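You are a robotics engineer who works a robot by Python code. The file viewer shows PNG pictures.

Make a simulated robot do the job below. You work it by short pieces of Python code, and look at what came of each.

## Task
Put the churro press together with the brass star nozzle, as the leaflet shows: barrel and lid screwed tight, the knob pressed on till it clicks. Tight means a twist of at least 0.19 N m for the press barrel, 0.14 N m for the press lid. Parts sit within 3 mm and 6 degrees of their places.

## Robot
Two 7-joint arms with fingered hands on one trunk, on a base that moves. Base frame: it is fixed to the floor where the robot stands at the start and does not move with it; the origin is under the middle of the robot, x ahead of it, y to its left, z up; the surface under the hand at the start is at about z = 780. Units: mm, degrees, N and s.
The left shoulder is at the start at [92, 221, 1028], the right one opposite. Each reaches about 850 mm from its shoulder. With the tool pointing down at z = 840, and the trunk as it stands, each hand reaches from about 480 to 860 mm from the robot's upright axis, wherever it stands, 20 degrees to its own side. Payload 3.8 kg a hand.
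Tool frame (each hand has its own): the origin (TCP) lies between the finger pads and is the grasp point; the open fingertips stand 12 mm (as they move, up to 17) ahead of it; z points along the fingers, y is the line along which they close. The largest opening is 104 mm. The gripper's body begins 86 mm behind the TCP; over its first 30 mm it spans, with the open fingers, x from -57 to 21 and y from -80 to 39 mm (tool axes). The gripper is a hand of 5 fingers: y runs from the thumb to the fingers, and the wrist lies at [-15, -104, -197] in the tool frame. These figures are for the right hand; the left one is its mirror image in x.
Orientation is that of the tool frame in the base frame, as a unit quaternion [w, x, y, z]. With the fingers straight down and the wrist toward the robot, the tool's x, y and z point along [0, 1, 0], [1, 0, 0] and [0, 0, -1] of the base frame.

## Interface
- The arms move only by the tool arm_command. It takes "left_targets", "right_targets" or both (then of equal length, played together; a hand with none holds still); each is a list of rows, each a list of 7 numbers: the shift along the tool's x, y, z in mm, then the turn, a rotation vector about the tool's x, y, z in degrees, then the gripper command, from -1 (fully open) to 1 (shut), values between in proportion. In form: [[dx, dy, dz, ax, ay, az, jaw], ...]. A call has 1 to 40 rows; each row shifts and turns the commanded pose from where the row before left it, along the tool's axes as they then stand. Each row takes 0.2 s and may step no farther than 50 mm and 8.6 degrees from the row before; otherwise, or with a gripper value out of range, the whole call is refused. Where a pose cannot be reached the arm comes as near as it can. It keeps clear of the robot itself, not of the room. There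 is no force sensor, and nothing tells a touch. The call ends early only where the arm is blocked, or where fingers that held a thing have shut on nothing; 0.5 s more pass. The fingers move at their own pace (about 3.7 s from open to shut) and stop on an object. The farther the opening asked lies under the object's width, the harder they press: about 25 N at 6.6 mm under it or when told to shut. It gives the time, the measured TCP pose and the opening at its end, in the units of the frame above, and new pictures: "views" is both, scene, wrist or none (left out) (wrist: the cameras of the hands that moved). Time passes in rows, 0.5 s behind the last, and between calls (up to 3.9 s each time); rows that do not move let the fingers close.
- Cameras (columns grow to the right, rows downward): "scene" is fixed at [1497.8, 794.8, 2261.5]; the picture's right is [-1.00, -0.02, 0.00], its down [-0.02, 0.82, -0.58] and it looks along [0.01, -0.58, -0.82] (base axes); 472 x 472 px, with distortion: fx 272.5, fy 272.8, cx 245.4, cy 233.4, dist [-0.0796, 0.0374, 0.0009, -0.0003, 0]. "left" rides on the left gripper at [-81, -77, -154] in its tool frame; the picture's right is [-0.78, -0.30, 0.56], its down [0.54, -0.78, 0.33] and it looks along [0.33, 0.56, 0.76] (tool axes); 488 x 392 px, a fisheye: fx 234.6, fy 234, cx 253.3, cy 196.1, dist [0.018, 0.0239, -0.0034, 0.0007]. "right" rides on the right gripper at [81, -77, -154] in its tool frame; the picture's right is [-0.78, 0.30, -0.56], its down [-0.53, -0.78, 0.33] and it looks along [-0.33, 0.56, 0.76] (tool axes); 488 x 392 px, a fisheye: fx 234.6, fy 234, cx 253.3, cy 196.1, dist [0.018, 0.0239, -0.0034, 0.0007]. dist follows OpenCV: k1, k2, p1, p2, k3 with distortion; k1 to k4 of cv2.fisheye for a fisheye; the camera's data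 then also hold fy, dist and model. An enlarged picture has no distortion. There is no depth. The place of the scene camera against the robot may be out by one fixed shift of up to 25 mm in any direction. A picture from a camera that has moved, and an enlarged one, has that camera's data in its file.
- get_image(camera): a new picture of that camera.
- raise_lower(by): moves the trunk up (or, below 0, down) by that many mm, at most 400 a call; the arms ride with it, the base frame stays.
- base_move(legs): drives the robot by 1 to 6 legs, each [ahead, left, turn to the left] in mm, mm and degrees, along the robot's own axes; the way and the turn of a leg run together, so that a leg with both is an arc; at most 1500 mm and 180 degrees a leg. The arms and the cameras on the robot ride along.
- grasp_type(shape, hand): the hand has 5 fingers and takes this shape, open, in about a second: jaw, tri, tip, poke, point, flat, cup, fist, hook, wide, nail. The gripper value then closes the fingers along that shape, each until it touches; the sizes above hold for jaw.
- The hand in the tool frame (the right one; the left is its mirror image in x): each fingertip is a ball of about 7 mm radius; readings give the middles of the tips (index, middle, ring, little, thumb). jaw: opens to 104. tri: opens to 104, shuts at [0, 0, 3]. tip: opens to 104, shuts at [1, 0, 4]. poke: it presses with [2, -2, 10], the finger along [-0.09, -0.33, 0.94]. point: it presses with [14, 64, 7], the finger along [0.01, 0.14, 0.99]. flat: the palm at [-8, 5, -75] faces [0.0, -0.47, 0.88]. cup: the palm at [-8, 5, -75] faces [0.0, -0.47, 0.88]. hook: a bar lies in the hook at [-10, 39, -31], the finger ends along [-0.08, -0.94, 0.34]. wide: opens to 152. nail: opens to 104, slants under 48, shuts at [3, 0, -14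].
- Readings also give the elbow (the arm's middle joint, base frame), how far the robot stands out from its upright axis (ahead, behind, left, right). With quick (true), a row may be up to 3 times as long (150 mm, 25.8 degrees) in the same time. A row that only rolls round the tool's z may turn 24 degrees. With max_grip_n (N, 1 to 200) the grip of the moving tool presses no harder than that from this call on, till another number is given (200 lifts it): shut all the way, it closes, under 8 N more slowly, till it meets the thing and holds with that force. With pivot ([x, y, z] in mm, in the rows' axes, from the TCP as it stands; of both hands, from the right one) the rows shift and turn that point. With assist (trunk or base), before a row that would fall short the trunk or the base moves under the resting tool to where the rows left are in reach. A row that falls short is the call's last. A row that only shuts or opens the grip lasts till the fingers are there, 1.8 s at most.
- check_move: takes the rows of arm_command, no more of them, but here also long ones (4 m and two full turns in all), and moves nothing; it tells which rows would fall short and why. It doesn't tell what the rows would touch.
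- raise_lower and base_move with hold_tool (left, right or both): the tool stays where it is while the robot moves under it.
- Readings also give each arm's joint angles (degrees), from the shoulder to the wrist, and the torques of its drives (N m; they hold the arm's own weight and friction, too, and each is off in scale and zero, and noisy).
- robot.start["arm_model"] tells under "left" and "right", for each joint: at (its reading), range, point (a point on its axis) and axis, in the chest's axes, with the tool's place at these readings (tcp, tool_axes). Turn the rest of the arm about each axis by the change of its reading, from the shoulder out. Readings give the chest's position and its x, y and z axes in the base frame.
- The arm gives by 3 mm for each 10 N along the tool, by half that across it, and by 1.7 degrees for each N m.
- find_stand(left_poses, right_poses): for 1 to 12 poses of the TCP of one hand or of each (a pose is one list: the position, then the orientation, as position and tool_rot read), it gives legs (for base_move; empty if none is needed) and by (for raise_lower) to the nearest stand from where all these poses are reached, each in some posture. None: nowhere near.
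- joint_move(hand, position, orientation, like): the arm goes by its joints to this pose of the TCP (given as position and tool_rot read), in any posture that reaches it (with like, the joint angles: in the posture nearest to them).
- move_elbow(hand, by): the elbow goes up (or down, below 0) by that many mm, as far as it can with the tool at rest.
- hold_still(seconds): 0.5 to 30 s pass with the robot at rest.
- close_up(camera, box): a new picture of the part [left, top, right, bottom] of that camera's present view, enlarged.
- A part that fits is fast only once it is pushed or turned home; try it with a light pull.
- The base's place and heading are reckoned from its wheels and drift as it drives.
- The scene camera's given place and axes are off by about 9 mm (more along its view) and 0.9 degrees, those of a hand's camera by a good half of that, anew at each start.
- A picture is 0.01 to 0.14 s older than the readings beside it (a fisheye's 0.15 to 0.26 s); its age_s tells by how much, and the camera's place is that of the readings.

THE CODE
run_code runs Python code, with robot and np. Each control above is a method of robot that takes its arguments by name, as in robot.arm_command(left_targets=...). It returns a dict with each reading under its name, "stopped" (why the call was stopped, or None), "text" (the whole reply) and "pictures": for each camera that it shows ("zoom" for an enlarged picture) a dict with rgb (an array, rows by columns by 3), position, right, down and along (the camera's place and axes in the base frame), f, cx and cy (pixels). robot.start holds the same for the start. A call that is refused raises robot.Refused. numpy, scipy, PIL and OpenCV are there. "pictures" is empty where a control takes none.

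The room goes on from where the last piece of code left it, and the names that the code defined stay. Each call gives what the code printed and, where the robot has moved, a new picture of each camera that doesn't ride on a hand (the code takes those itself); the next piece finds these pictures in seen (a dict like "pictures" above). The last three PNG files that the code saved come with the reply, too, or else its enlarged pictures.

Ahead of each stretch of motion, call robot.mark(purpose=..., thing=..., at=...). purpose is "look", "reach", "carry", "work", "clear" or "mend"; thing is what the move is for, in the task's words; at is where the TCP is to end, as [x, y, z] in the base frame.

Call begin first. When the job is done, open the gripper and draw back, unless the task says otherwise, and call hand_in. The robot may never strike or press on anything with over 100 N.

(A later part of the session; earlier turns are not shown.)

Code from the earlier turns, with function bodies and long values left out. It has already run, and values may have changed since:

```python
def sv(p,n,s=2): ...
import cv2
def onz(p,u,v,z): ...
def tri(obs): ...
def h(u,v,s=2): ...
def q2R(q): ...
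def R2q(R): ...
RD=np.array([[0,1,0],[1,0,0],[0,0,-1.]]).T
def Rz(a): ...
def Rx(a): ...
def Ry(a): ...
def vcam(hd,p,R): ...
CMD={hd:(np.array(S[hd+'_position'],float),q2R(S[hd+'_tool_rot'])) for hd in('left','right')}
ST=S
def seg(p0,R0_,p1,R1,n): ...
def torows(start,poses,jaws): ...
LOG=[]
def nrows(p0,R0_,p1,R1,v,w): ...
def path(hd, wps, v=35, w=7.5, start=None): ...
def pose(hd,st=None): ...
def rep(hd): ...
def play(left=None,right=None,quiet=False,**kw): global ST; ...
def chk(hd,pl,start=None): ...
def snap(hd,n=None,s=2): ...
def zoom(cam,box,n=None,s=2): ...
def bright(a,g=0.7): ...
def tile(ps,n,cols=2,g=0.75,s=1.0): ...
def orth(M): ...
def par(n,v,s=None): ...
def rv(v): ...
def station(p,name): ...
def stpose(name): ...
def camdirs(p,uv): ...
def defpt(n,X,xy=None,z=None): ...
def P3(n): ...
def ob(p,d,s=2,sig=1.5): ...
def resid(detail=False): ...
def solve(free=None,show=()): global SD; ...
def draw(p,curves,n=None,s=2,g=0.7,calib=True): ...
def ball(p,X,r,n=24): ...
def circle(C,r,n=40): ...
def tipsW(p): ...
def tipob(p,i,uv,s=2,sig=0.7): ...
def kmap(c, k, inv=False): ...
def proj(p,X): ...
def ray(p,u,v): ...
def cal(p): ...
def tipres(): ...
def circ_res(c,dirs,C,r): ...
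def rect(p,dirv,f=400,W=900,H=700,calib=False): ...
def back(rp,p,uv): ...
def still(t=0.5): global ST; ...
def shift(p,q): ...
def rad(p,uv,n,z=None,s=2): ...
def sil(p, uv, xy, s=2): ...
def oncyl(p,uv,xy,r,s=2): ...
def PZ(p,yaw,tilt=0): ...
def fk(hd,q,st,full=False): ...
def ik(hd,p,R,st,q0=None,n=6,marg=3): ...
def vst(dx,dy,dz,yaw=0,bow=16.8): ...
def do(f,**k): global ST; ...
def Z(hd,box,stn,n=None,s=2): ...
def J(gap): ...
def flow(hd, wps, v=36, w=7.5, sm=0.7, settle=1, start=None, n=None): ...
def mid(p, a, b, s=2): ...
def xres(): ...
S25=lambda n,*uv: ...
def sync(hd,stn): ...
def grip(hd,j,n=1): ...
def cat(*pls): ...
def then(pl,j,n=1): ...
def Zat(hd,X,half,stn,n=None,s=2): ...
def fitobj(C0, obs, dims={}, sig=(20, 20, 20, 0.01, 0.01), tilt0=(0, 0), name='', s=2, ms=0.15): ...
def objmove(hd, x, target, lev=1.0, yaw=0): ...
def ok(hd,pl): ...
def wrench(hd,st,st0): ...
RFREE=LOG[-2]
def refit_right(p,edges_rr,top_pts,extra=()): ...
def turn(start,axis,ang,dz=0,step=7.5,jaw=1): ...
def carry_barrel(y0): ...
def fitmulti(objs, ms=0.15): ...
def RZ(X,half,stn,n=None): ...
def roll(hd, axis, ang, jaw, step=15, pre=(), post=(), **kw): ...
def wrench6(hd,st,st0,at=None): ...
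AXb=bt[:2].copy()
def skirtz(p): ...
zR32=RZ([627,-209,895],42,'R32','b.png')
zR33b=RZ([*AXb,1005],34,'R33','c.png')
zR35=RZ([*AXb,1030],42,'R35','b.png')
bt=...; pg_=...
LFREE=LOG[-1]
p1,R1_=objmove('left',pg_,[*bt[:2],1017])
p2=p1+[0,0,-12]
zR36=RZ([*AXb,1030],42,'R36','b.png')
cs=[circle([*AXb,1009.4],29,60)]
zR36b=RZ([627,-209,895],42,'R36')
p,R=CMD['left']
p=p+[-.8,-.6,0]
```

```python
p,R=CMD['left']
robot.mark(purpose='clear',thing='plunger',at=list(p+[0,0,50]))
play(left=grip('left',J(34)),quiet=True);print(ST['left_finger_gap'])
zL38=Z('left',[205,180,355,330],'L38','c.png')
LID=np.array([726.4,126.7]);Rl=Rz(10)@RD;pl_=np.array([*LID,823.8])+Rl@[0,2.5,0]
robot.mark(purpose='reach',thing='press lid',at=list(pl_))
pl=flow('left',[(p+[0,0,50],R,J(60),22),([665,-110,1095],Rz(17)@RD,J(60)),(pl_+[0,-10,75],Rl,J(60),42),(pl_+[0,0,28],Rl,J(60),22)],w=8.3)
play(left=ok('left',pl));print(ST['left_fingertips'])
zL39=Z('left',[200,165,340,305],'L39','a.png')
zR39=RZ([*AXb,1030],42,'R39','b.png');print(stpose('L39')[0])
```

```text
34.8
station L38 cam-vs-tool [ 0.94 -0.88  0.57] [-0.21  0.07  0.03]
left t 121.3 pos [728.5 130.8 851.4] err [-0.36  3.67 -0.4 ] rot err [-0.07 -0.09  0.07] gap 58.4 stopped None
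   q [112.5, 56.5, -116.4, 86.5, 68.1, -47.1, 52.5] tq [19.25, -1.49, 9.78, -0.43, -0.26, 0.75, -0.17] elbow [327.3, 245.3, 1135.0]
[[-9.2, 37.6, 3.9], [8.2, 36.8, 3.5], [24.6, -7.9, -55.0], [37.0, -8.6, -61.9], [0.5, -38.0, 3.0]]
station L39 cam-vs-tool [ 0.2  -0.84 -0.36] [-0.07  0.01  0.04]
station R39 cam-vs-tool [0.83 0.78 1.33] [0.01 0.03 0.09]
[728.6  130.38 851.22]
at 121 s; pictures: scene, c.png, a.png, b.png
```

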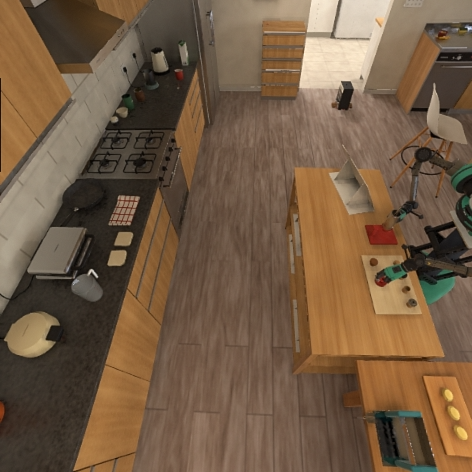

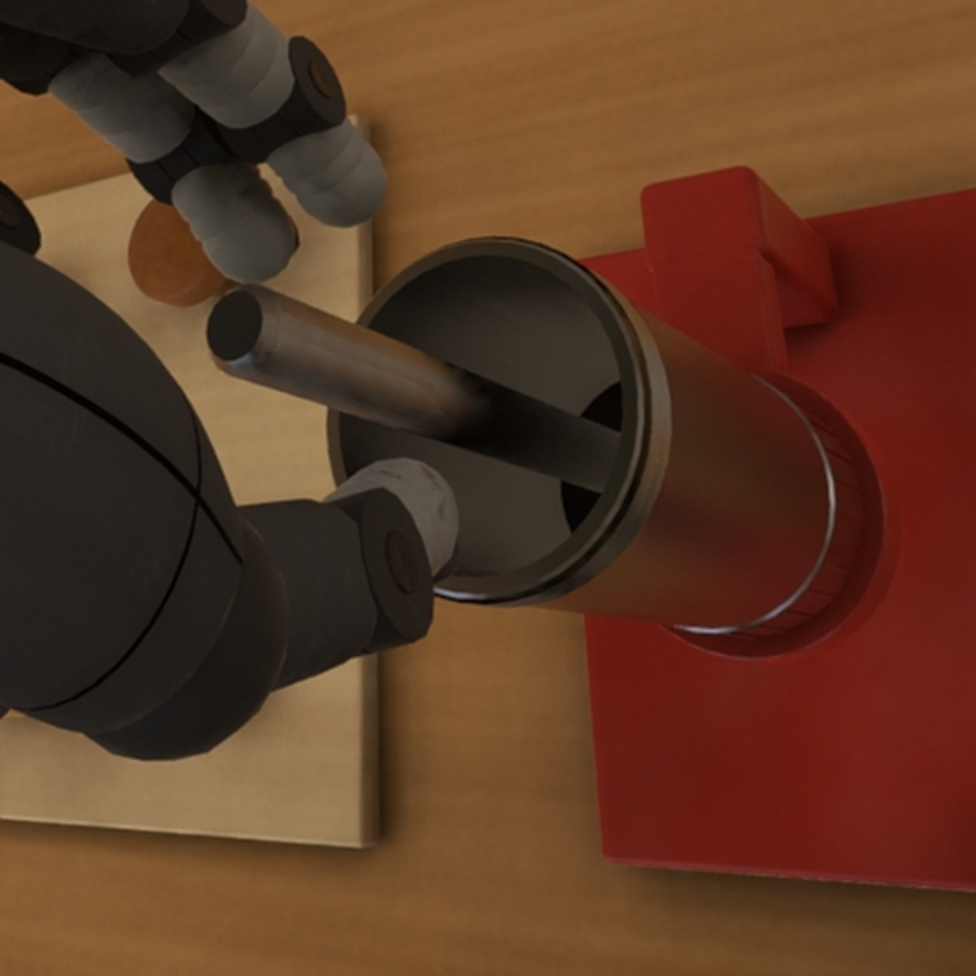

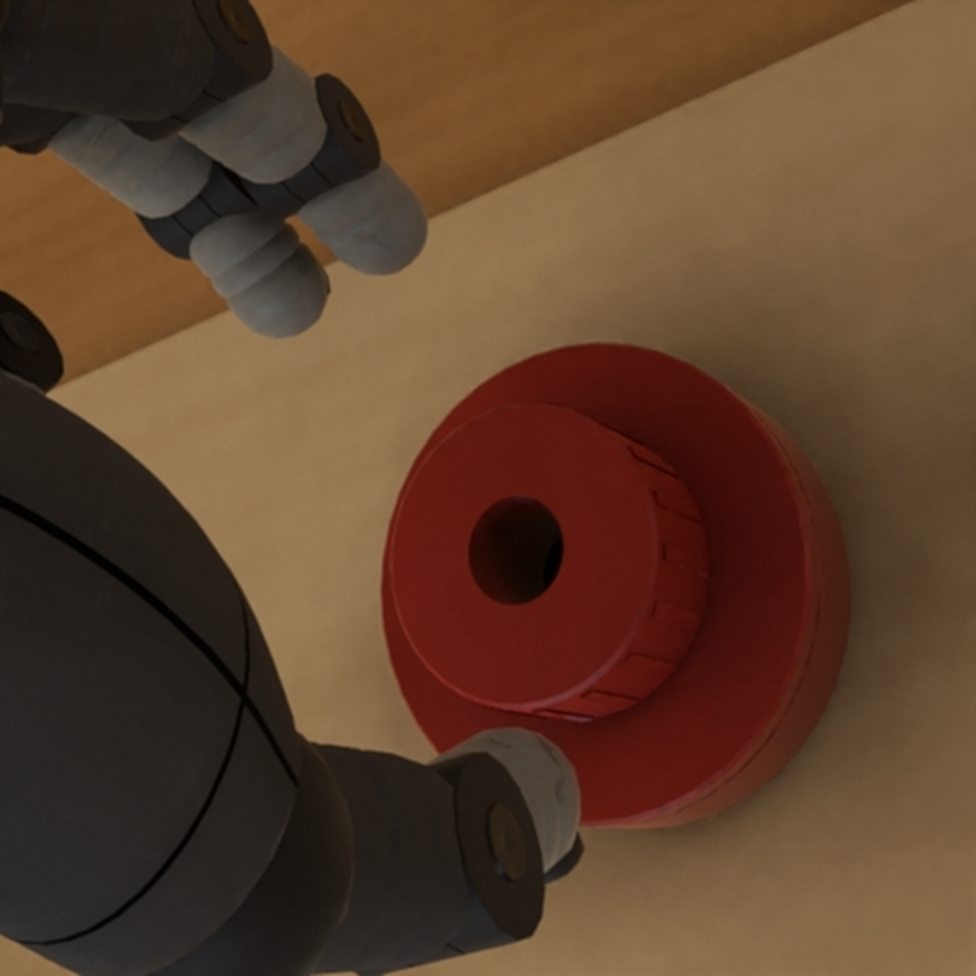

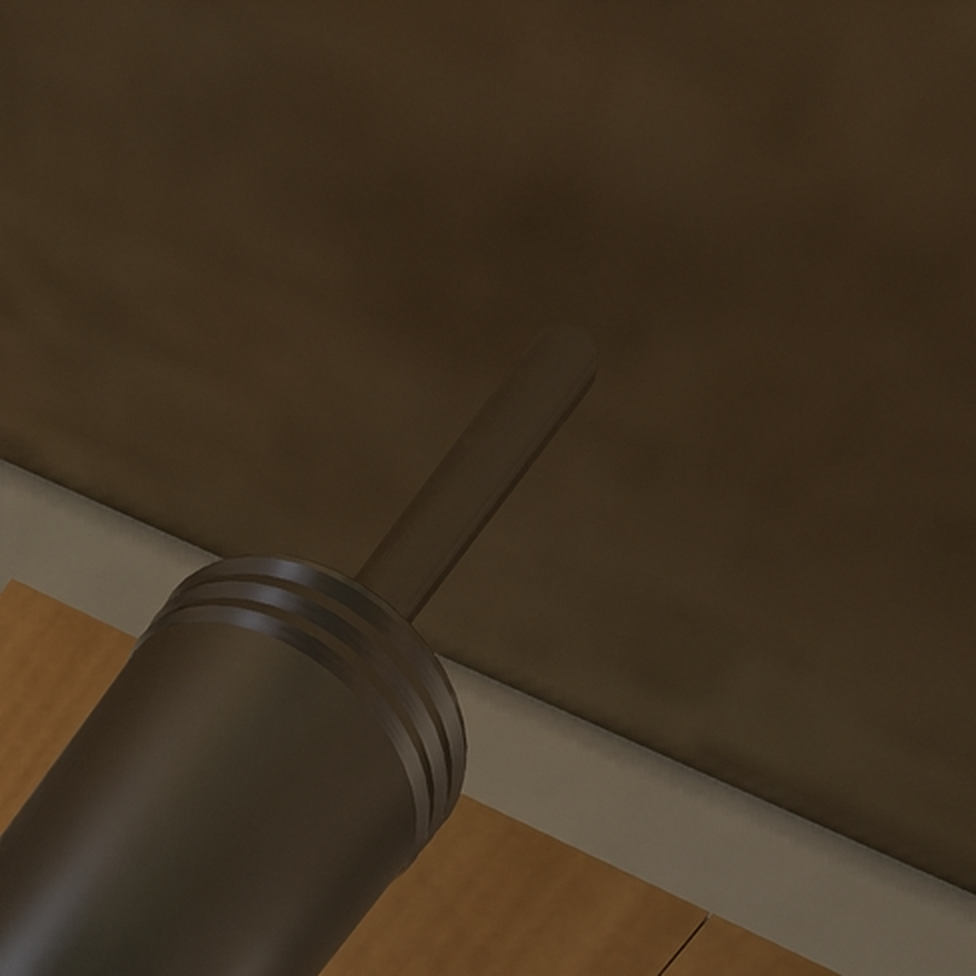

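```python
bt,rd=fitmulti(dict(barrel=dict(C=[*AXb,1010.3],obs=[(zL38,0,'ri',[(368,325),(420,275),(495,253),(560,278),(607,338),(623,410),(603,493),(550,553),(480,576),(340,430)]),
 (zL38,None,'ro',[(660,319),(740,368),(560,610),(660,622)]),
 (zR39,None,'ro',[(122,676),(57,764),(5,838),(390,888),(330,964)]),(zR39,-1,'rt',[(215,563),(275,554),(357,582),(422,634),(462,712)])],dims=dict(ro=(28.4,.2),ri=(25.2,.2),rt=(29,.2)),sig=(1,1,.5,.05,.05)),
 rod=dict(C=[*AXb,1071],obs=[(zL38,0,0,[(235,326)]),(zL38,None,'r',[(290,298),(350,321),(440,358),(260,384),(325,405),(560,480)]),
 (zR39,None,'r',[(370,560),(440,467),(500,387),(420,611),(500,504),(580,399)])],dims=dict(r=(5.95,.1)),sig=(5,5,5,1,1))))
RODTOP=rd[:3].copy()
ld=fitobj([*LID,828],[(zL39,0,'rh',[(469,553),(483,513),(520,496),(552,511),(564,548),(549,587),(513,604),(480,587)]),(zL39,-18,'ro',[(381,590),(402,490),(460,405),(530,358),(605,343),(680,360),(400,690)]),
 (zL39,-36.3,'ro',[(851,590),(838,680),(795,757),(730,809)])],dict(rh=(7,1),ro=(33,.5)),sig=(5,5,.6,.01,.01),name='lid')
sync('left','L39');pl_=np.array([*ld[:2],ld[2]-3.6])+Rl@[0,2.5,0]
play(left=ok('left',then(flow('left',[(pl_+[0,0,14],Rl,J(52)),(pl_,Rl,J(52))],v=13),1,2)),max_grip_n=11)
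print(ST['left_fingertips'])
zL40=Z('left',[200,170,340,310],'L40','a.png')
zR40=RZ([*LID,820],20,'R40','b.png')
```

```text
barrel C [ 627.87 -208.97 1010.69] tilt [-0.   -0.01] +- [0.05 0.05] {'ro': 28.34, 'ri': 25.27, 'rt': 28.96} rms [0.15, 0.1, 0.09, 0.15]
rod C [ 628.15 -207.29 1071.73] tilt [-0.33  0.31] +- [0.33 0.2 ] {'r': 5.84} rms [0.03, 0.15, 0.15]
   L38 [-0.54 -0.06 -0.08 -0.01  0.07 -0.  ]
   R39 [ 0.4   0.21 -0.98 -0.01  0.03 -0.  ]
  diff [ -0.28  -1.68 -61.04] +- [0.23 0.27 0.51]
lid C [725.26 127.45 828.09] +- [0.17 0.26 0.56] tilt [-0.  0.] +- [0.01 0.01] {'rh': 6.99, 'ro': 32.68} rms [0.08, 0.17, 0.19]
left t 124.3 pos [728.6 127.7 825.2] err [ 0.88 -0.18  0.71] rot err [-0.07 -0.09  0.07] gap 32.4 stopped None
   q [109.3, 55.6, -116.6, 85.7, 65.2, -44.7, 55.1] tq [20.19, -1.42, 9.77, -0.78, -0.23, 0.76, -0.2] elbow [331.3, 242.1, 1124.7]
[[-7.8, 22.3, 4.6], [8.9, 21.3, 3.6], [24.2, -7.0, -62.1], [36.5, -6.5, -68.5], [-0.2, -25.9, 2.7]]
station L40 cam-vs-tool [ 0.04 -1.34  0.2 ] [-0.11 -0.1   0.14]
station R40 cam-vs-tool [0.84 0.89 1.36] [0.13 0.03 0.24]
at 124 s; pictures: scene, a.png, b.png
```

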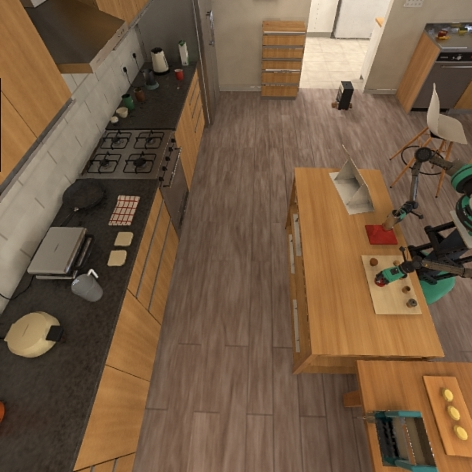

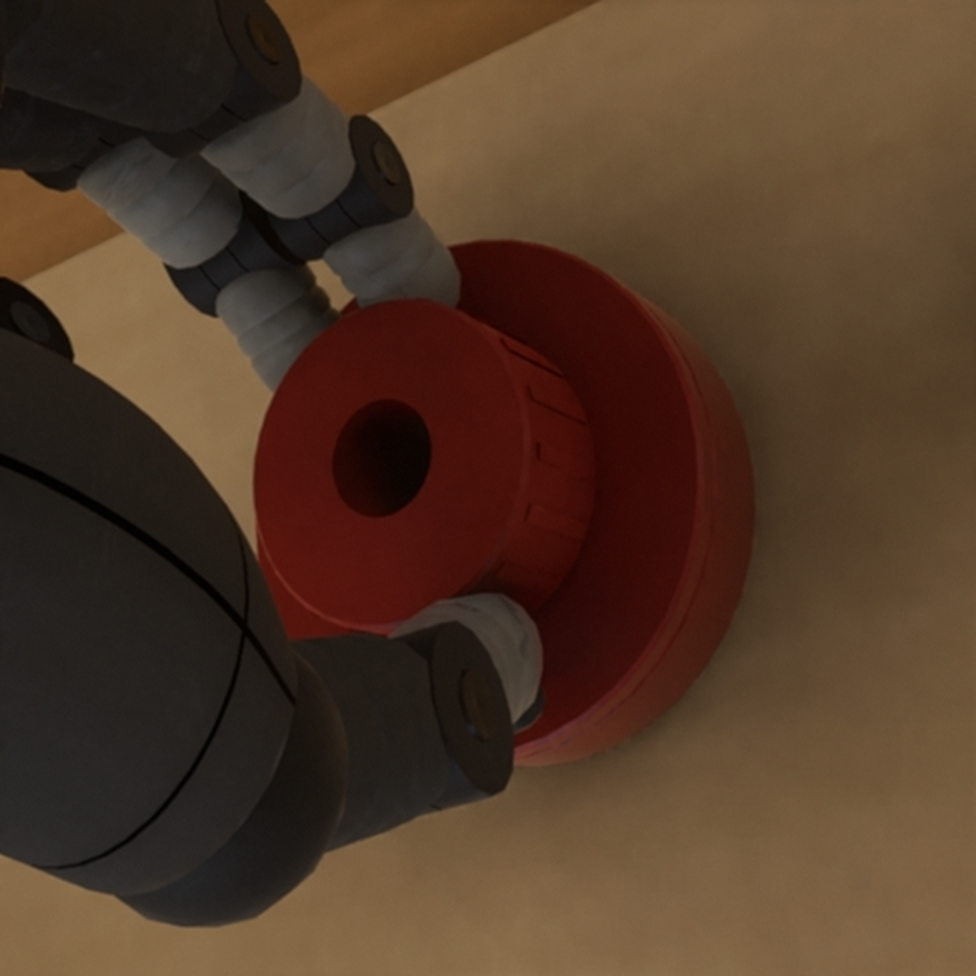

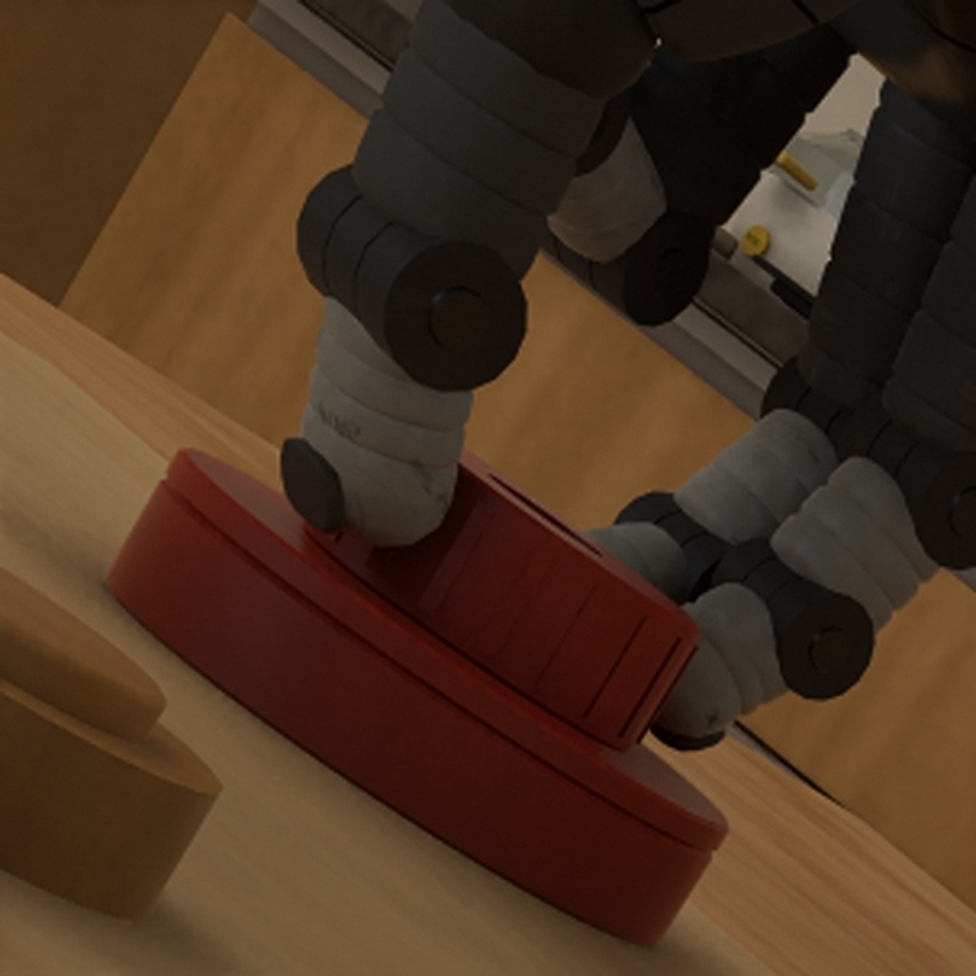

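```python
Rq=Rz(35)@RD;pt=np.array([*RODTOP[:2],0])+Rq@[0,2,0]
robot.mark(purpose='carry',thing='press lid',at=[pt[0],pt[1],1040])
pl=flow('left',[(pl_+[0,0,35],Rl,1,16),([690,20,1040],Rz(15)@RD,1),([655,-100,1132],Rz(25)@RD,1),(pt+[0,0,1132],Rq,1,30),(pt+[0,0,1112],Rq,1,11)],v=38)
R7=Rz(70)@RD
print(chk('left',cat(pl,([(pt+[0,0,1075],Rq),(pt+[0,0,1045],R7)],[1,1]),turn((pt+[0,0,1038],R7),AXb,-210,step=30))).split('left fingertips')[0])
play(left=ok('left',pl));print(ST['left_fingertips']);rep('right')
zL41=Z('left',[220,190,360,330],'L41','a.png')
zR41=RZ([*AXb,1050],42,'R41');tile([zR41],'b.png',cols=1,g=.6,s=2)
```

```text
every row is in reach

left t 128.5 pos [ 631.3 -206.8 1110.8] err [ 1.51 -0.65 -1.2 ] rot err [ 0.21  0.15 -0.28] gap 31.9 stopped None
   q [136.3, 9.8, -101.1, 79.9, 88.7, -99.3, 98.0] tq [19.2, 2.8, 7.58, -3.57, -0.47, -0.04, -0.28] elbow [385.8, 38.5, 1276.2]
[[-8.7, 22.1, 4.4], [8.9, 21.3, 3.6], [24.9, -4.2, -64.5], [37.2, -5.8, -70.8], [-0.6, -25.8, 4.1]]
right t 128.5 pos [ 566.9 -260.1  804.9] err [0.9 1.9 4.9] rot err [ 0.27 -0.43 -0.25] gap 0.0 stopped None
   q [-66.2, 143.8, 25.3, 123.0, -48.9, -64.5, 144.7] tq [8.01, 1.85, 0.78, 0.73, 0.49, 0.96, -0.11] elbow [391.8, -590.2, 1139.4]
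station L41 cam-vs-tool [ 0.6  -1.51 -0.3 ] [ 0.06 -0.11  0.13]
station R41 cam-vs-tool [0.86 0.86 1.33] [0.13 0.01 0.24]
at 129 s; pictures: scene, a.png, b.png
```

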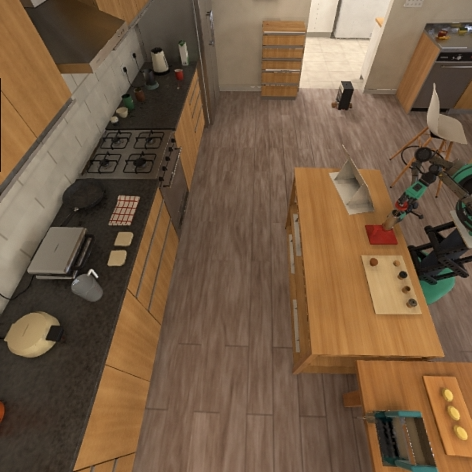

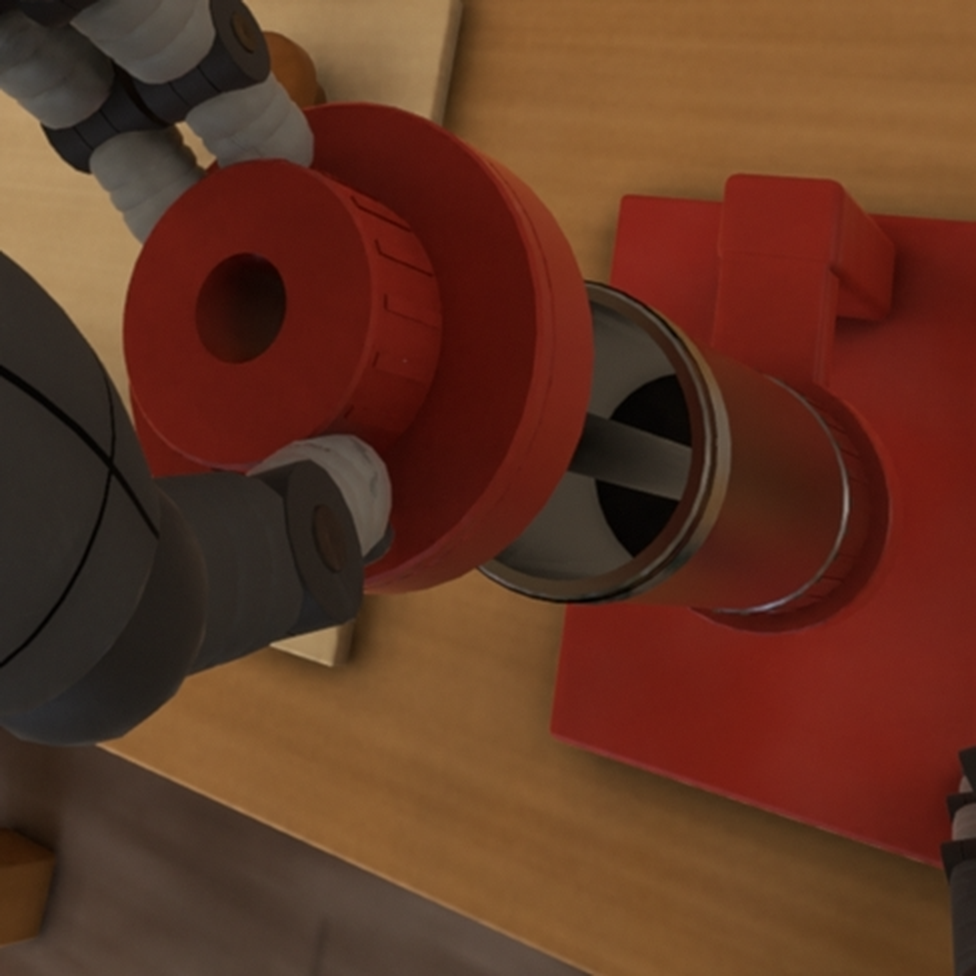

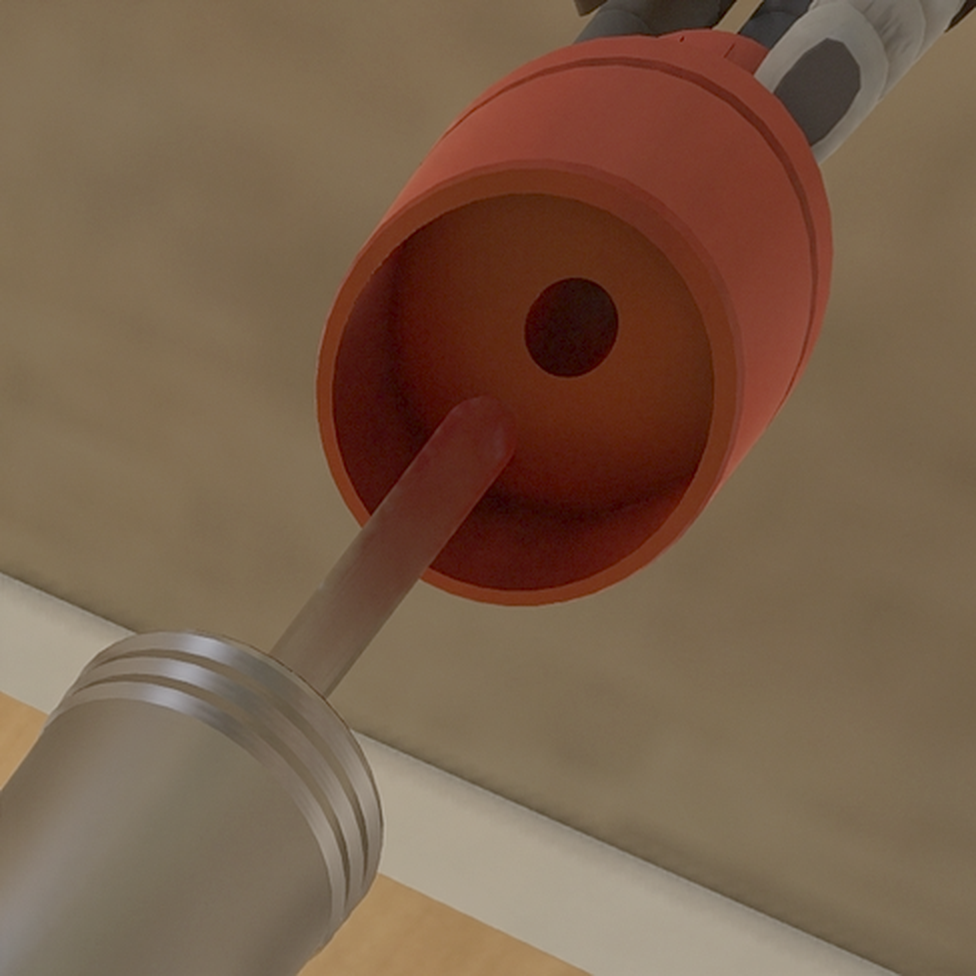

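```python
rd,ld,bt=fitmulti(dict(
 rod=dict(C=RODTOP,obs=[(zL38,0,0,[(235,326)]),(zL38,None,'r',[(290,298),(350,321),(440,358),(260,384),(325,405),(560,480)]),(zL41,None,'r',[(600,416),(685,446),(575,472),(675,499)]),
 (zR41,None,'r',[(280,638),(340,559),(420,454),(335,688),(400,604),(480,500)])],dims=dict(r=(5.95,.1)),sig=(2,2,.7,1,1)),
 lid=dict(C=[*AXb,1077],obs=[(zR41,0,'ri',[(331,400),(355,300),(420,230),(535,194),(640,230),(700,315),(714,390),(688,490),(625,557),(520,590),(440,575),(355,515)]),
 (zR41,'d','rh',[(525,332),(540,294),(578,278),(607,293),(619,322),(605,360),(568,377),(537,363)]),
 (zL41,'H','rh',[(196,312),(210,272),(247,253),(277,270),(287,302),(272,343),(236,362),(207,345)]),(zL41,'hs','ro',[(310,106),(365,102),(430,121)]),(zL41,0.5,'ro2',[(593,340),(580,440),(535,520),(470,571)])],
 dims=dict(ri=(29.5,1),d=(13,2),rh=(7,.1),H=(36.4,.5),hs=(18,.7),ro=(32.7,.3),ro2=(32.5,.4)),sig=(20,20,20,4,4)),
 barrel=dict(C=[*AXb,1010.5],obs=[(zL38,0,'ri',[(368,325),(420,275),(495,253),(560,278),(607,338),(623,410),(603,493),(550,553),(480,576),(340,430)]),
 (zL41,0,'ri',[(600,302),(650,338),(682,390),(691,450),(670,522),(625,565),(560,580),(510,567)]),(zL41,None,'ro',[(720,353),(765,375),(640,603),(690,608)]),
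 (zR41,None,'ro',[(35,744),(5,786),(305,968)]),(zR41,-1,'rt',[(130,638),(190,630),(270,655),(335,708),(377,790)])],dims=dict(ro=(28.4,.2),ri=(25.2,.2),rt=(29,.2)),sig=(1,1,.5,.05,.05))))
print(stpose('L41')[0])
```

```text
rod C [ 627.74 -207.96 1072.07] tilt [0.26 0.03] +- [0.26 0.11] {'r': 5.94} rms [0.04, 0.11, 0.1, 0.04]
lid C [ 631.44 -208.15 1077.83] tilt [-1.54  0.12] +- [0.25 0.24] {'ri': 29.75, 'd': 14.32, 'rh': 7.03, 'H': 36.17, 'hs': 18.63, 'ro': 33.08, 'ro2': 32.99} rms [0.38, 0.1, 0.11, 0.03, 0.1]
barrel C [ 627.64 -209.11 1010.6 ] tilt [-0.01  0.01] +- [0.05 0.05] {'ro': 28.41, 'ri': 25.24, 'rt': 28.69} rms [0.15, 0.17, 0.31, 0.07, 0.21]
   L38 [-0.68 -0.08 -0.52  0.05  0.06 -0.  ]
   L41 [-0.09  0.08  0.34 -0.08 -0.08  0.01]
   R41 [ 0.9   0.38 -0.57  0.02  0.09 -0.01]
  diff [-3.7   0.19 -5.76] +- [0.26 0.17 0.55]
[ 631.51 -207.47 1111.  ]
at 129 s; pictures: none, as the robot has not moved
```

```python
sync('left','L41');LFREE=LOG[-1];AXb=bt[:2].copy();RODTOP=rd[:3].copy()
p1,R1_=objmove('left',ld,[*rd[:2],rd[2]-14.3+2.5])
play(left=ok('left',flow('left',[(p1,R1_,1,8)],sm=.5)))
zL42=Z('left',[220,190,360,330],'L42','a.png')
zR42=RZ([*AXb,1062],25,'R42');tile([zR42],'b.png',cols=1,g=.55,s=2)
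```

```text
left t 129.6 pos [ 625.  -208.4 1093.1] err [-2.74 -0.23 -0.34] rot err [-0.05  0.29 -0.07] gap 31.9 stopped None
   q [135.4, 9.5, -101.9, 82.4, 87.7, -99.4, 100.0] tq [19.42, 3.66, 7.48, -3.35, -0.53, -0.13, -0.19] elbow [391.7, 38.2, 1272.1]
station L42 cam-vs-tool [ 1.29 -0.83  0.69] [ 0.09 -0.07  0.04]
station R42 cam-vs-tool [0.86 0.81 1.34] [0.15 0.01 0.24]
at 130 s; pictures: scene, a.png, b.png
```

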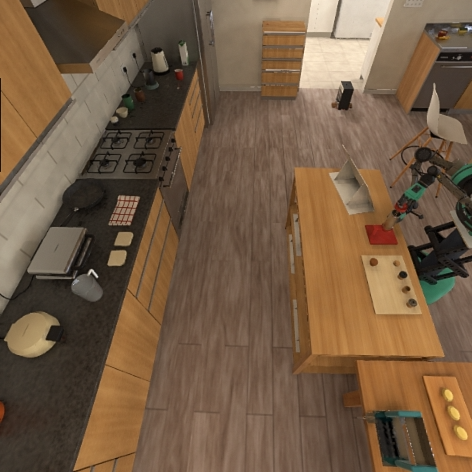

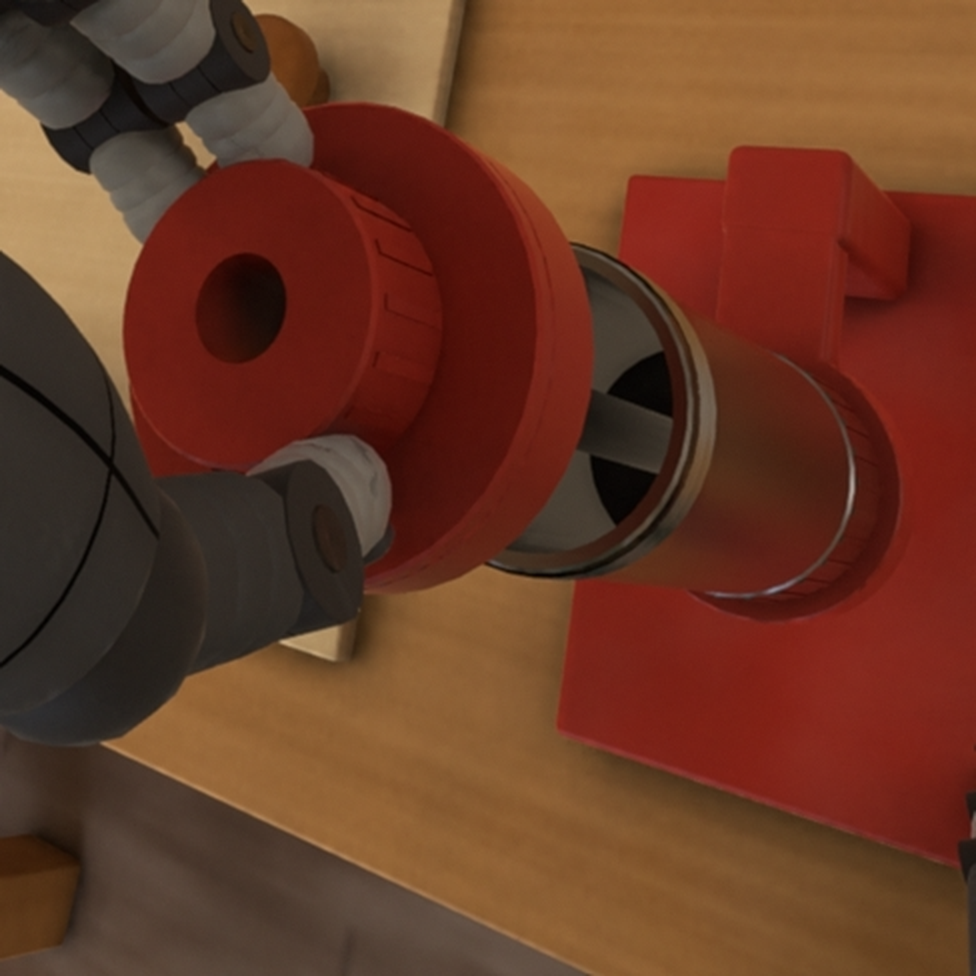

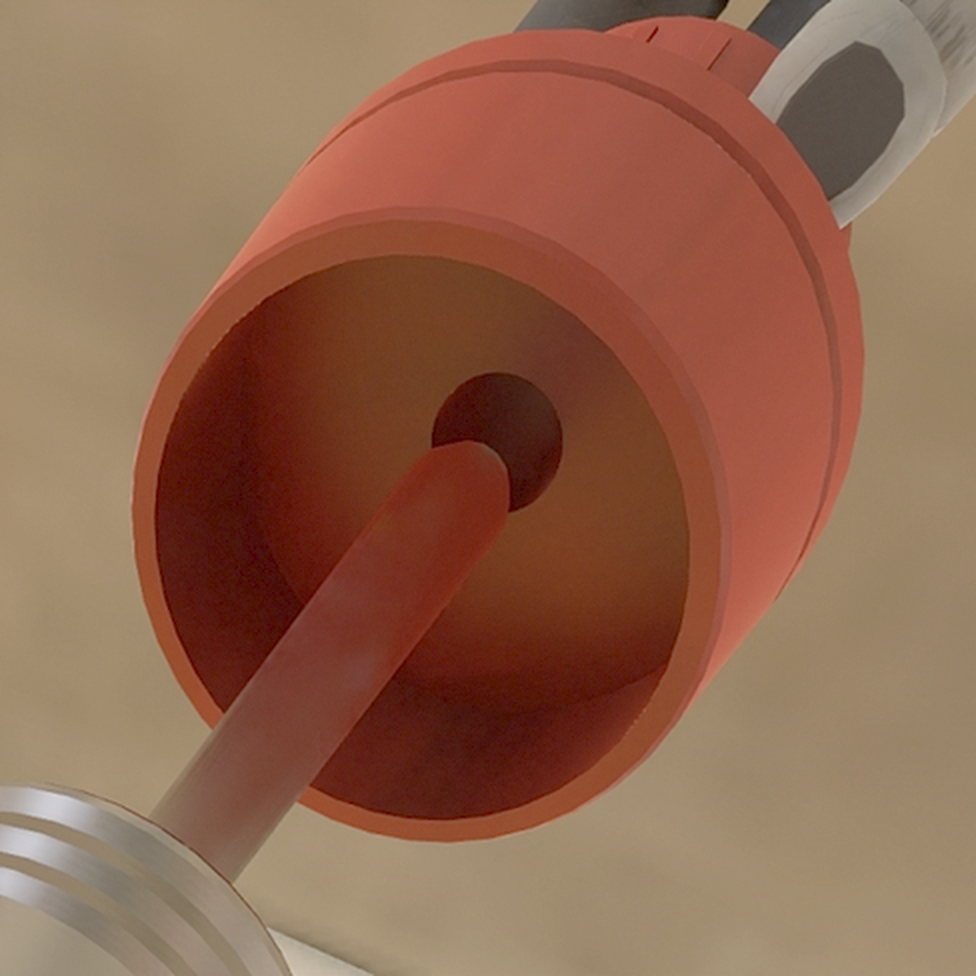

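```python
RODOBS=[(zL38,0,0,[(235,326)]),(zL38,None,'r',[(290,298),(350,321),(440,358),(260,384),(325,405),(560,480)])]
BAROBS=[(zL38,0,'ri',[(368,325),(420,275),(495,253),(560,278),(607,338),(623,410),(603,493),(550,553),(480,576),(340,430)])]
def lidobsL(q): return [(q,'H','rh',[(196,312),(210,272),(247,253),(277,270),(287,302),(272,343),(236,362),(207,345)]),(q,'hs','ro',[(310,106),(365,102),(430,121)]),(q,0.5,'ro2',[(593,340),(580,440),(535,520),(470,571)])]
LDIM=dict(ri=(29.7,.3),d=(14,.5),rh=(7,.1),H=(36.2,.3),hs=(18.5,.4),ro=(33,.2),ro2=(32.9,.3))
zR41['st']='R42'
rd,ld,bt=fitmulti(dict(
 rod=dict(C=RODTOP,obs=RODOBS+[(zL42,None,'r',[(600,391),(668,417),(582,450),(655,472)]),
 (zR42,None,'r',[(160,803),(230,709),(380,509),(243,871),(300,797),(480,557)]),(zR42,0,'rt',[(440,446),(470,439),(497,455),(508,480)])],dims=dict(r=(5.95,.1),rt=(4.1,.3)),sig=(2,2,.7,1,1)),
 lid=dict(C=[*AXb,1060],obs=[(zR42,0,'ri',[(155,520),(185,395),(260,302),(400,254),(540,290),(645,395),(690,550),(665,675),(585,775),(450,818),(320,788),(200,678)]),
 (zR42,'d','rh',[(432,435),(452,391),(497,372),(543,392),(563,440),(548,488),(515,510)])]+lidobsL(zL42),dims=LDIM,sig=(20,20,20,2,2)),
 barrel=dict(C=[*AXb,1010.5],obs=BAROBS+[(zL42,0,'ri',[(590,269),(635,302),(666,355),(674,410),(655,485),(610,532),(545,551)]),(zL42,None,'ro',[(705,318),(765,350),(630,584),(685,591)]),
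 (zR41,None,'ro',[(35,744),(5,786),(305,968)]),(zR41,-1,'rt',[(130,638),(190,630),(270,655),(335,708),(377,790)])],dims=dict(ro=(28.4,.2),ri=(25.2,.2),rt=(29,.2)),sig=(1,1,.5,.05,.05))))
print(stpose('L42')[0])
```

```text
rod C [ 627.13 -208.09 1071.82] tilt [-0.22 -0.03] +- [0.21 0.1 ] {'r': 5.9, 'rt': 4.66} rms [0.02, 0.14, 0.07, 0.07, 0.1]
lid C [ 626.78 -208.16 1062.18] tilt [ 0.45 -0.39] +- [0.23 0.22] {'ri': 29.75, 'd': 13.86, 'rh': 7.03, 'H': 36.25, 'hs': 18.44, 'ro': 33.01, 'ro2': 33.11} rms [0.1, 0.09, 0.1, 0.02, 0.11]
barrel C [ 627.09 -209.49 1010.54] tilt [0.   0.03] +- [0.05 0.05] {'ro': 28.37, 'ri': 25.18, 'rt': 28.67} rms [0.16, 0.14, 0.28, 0.06, 0.21]
   L38 [-1.21 -0.24 -0.88 -0.03 -0.03 -0.  ]
   L42 [ 0.95  0.32  1.78 -0.04 -0.28  0.  ]
   R42 [ 0.65  0.18 -0.31  0.04  0.11 -0.01]
  diff [0.35 0.07 9.65] +- [0.24 0.13 0.29]
[ 626.59 -208.49 1095.22]
at 130 s; pictures: none, as the robot has not moved
```

```python
sync('left','L42');AXb=bt[:2].copy()
w=[objmove('left',ld,[*rd[:2],1052],.6),objmove('left',ld,[*rd[:2],1042],.6),objmove('left',ld,[*AXb,1015],.6,yaw=37),objmove('left',ld,[*AXb,1006],.6,yaw=37)]
pl=flow('left',[(*w[0],1,4),(*w[1],1,8),(*w[2],1,10),(*w[3],1,3.5)],sm=.5)
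ok('left',cat(pl,turn(w[3],AXb,-210,-3,step=30)))
play(left=pl);print(ST['left_fingertips'])
zL43=Z('left',[190,160,350,320],'L43','a.png')
zR43=RZ([*AXb,1015],34,'R43');tile([zR43],'b.png',cols=1,g=.6,s=2);print(stpose('L43')[0],CMD['left'][0])
```

```text
left t 132.9 pos [ 627.5 -208.5 1039.1] err [0.34 1.16 0.06] rot err [ 0.03 -0.03  0.42] gap 31.9 stopped None
   q [126.2, -2.8, -104.5, 64.3, 92.1, -114.7, 128.9] tq [20.59, 2.66, 6.82, -2.65, -0.5, 0.11, -0.19] elbow [412.2, -27.0, 1229.6]
[[-7.8, 22.6, 3.7], [8.9, 21.3, 3.6], [24.9, -4.2, -64.5], [37.2, -5.8, -70.8], [0.5, -25.5, 2.3]]
station L43 cam-vs-tool [ 0.88 -1.03 -1.84] [ 0.04 -0.21 -0.11]
station R43 cam-vs-tool [0.77 0.92 1.32] [ 0.08 -0.12 -0.08]
[ 627.94 -209.02 1038.18] [ 627.16 -209.66 1039.04]
at 133 s; pictures: scene, a.png, b.png
```

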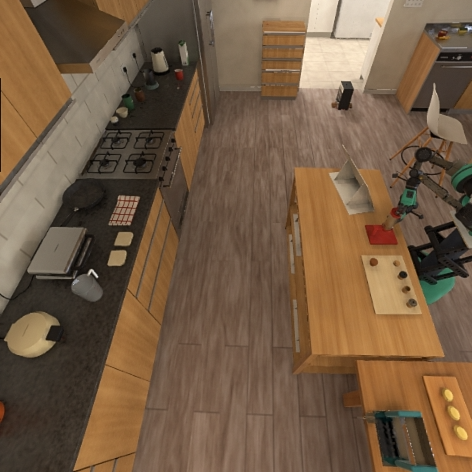

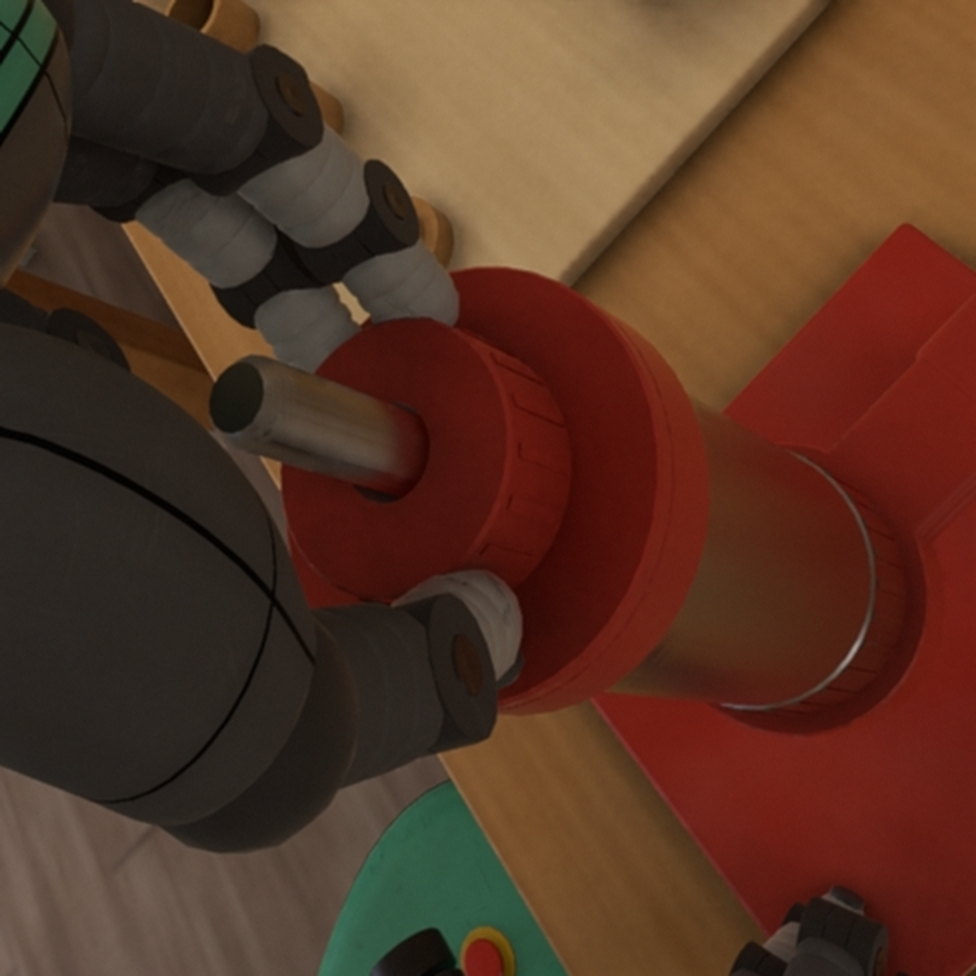

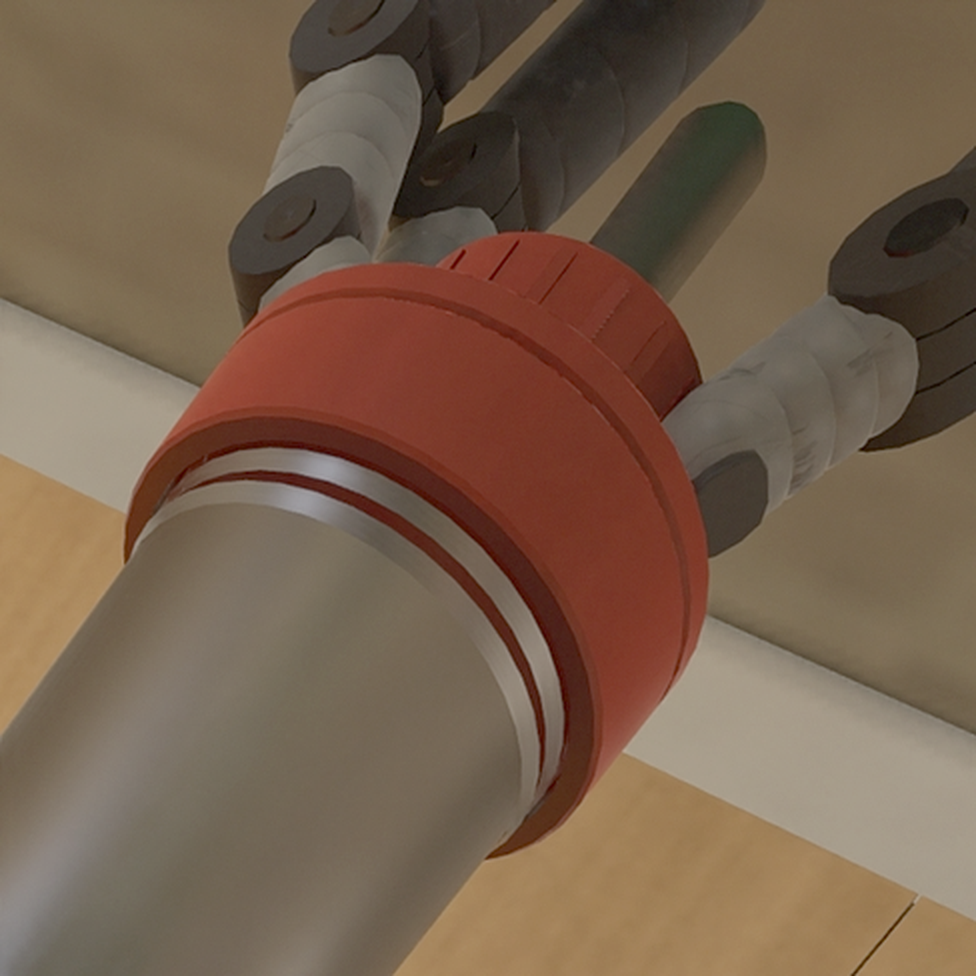

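```python
def lidz(p):
    c=cal({**p,'st':'R29'});g=p['rgb'][...,0].astype(np.float32)
    a0=np.arctan2(*(c['position'][:2]-AXb)[::-1]);th=a0+np.radians(np.arange(-25,25,.2));zs=np.arange(1030,1000,-.1)
    T,Zs=np.meshgrid(th,zs);X=np.stack([AXb[0]+33*np.cos(T),AXb[1]+33*np.sin(T),Zs],-1)
    uv=proj(c,X.reshape(-1,3)).reshape(*T.shape,2).astype(np.float32);pr=cv2.remap(g,uv[...,0],uv[...,1],cv2.INTER_CUBIC).mean(1)
    v=np.minimum(np.roll(pr,12),np.roll(pr,-12))-pr;v[:40]=0;v[230:]=0
    ks=[k for k in range(40,230) if v[k]==v[k-8:k+9].max() and v[k]>3];k=ks[0]
    w=np.maximum(0,v[k-6:k+7]);return round(float((zs[k-6:k+7]*w).sum()/w.sum()),2)
def lidstate(tag,n='b.png'):
    a=RZ([*AXb,1015],34,'R'+tag);b=RZ([627,-209,895],42,'R'+tag)
    if n: tile([a],n,cols=1,g=.6,s=2)
    s=skirtz(b)[0];print('lid line',lidz(a),'skirt',s,'diff',round(lidz(a)-s,2));return a,b
lidstate('43',None);zLa0=Z('left',[225,195,315,285],'L43')
p,R=CMD['left'];s0=(p+[0,0,-2.5],R)
robot.mark(purpose='work',thing='press lid',at=list(p+[0,0,-9]))
pl=cat(([(p+[0,0,-1.3],R),s0],[1,1]),turn(s0,AXb,-72,-.8,step=7.5))
play(left=ok('left',then(pl,1,1)));print(ST['left_fingertips'],wrench('right',ST,RFREE))
zR44,zR44b=lidstate('44');zL44=Z('left',[225,195,315,285],'L44');tile([zLa0,zL44],'a.png',s=1.3);print(stpose('L44')[0],CMD['left'][0])
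```

```text
lid line 1019.09 skirt 901.73 diff 117.36
left t 136.0 pos [ 628.1 -208.8 1036.1] err [1.15 0.81 0.36] rot err [-0.05 -0.26  0.25] gap 31.7 stopped None
   q [127.9, 23.7, -100.2, 99.4, 77.7, -78.3, 76.9] tq [16.07, 1.16, 6.67, -1.23, -0.04, -0.08, -0.3] elbow [398.3, 105.4, 1236.8]
[[-7.8, 22.6, 3.7], [8.9, 21.3, 3.6], [24.9, -4.2, -64.5], [37.2, -5.8, -70.8], [-0.8, -25.7, 3.0]] [-0.69  1.83 11.33]
station R44 cam-vs-tool [-0.87  1.6   0.14] [ 0.09 -0.04  0.02]
lid line 1016.64 skirt 900.62 diff 116.02
station L44 cam-vs-tool [-0.1  -0.99  0.73] [ 0.11 -0.    0.06]
[ 628.05 -209.3  1036.46] [ 626.95 -209.61 1035.74]
at 136 s; pictures: scene, b.png, a.png
```

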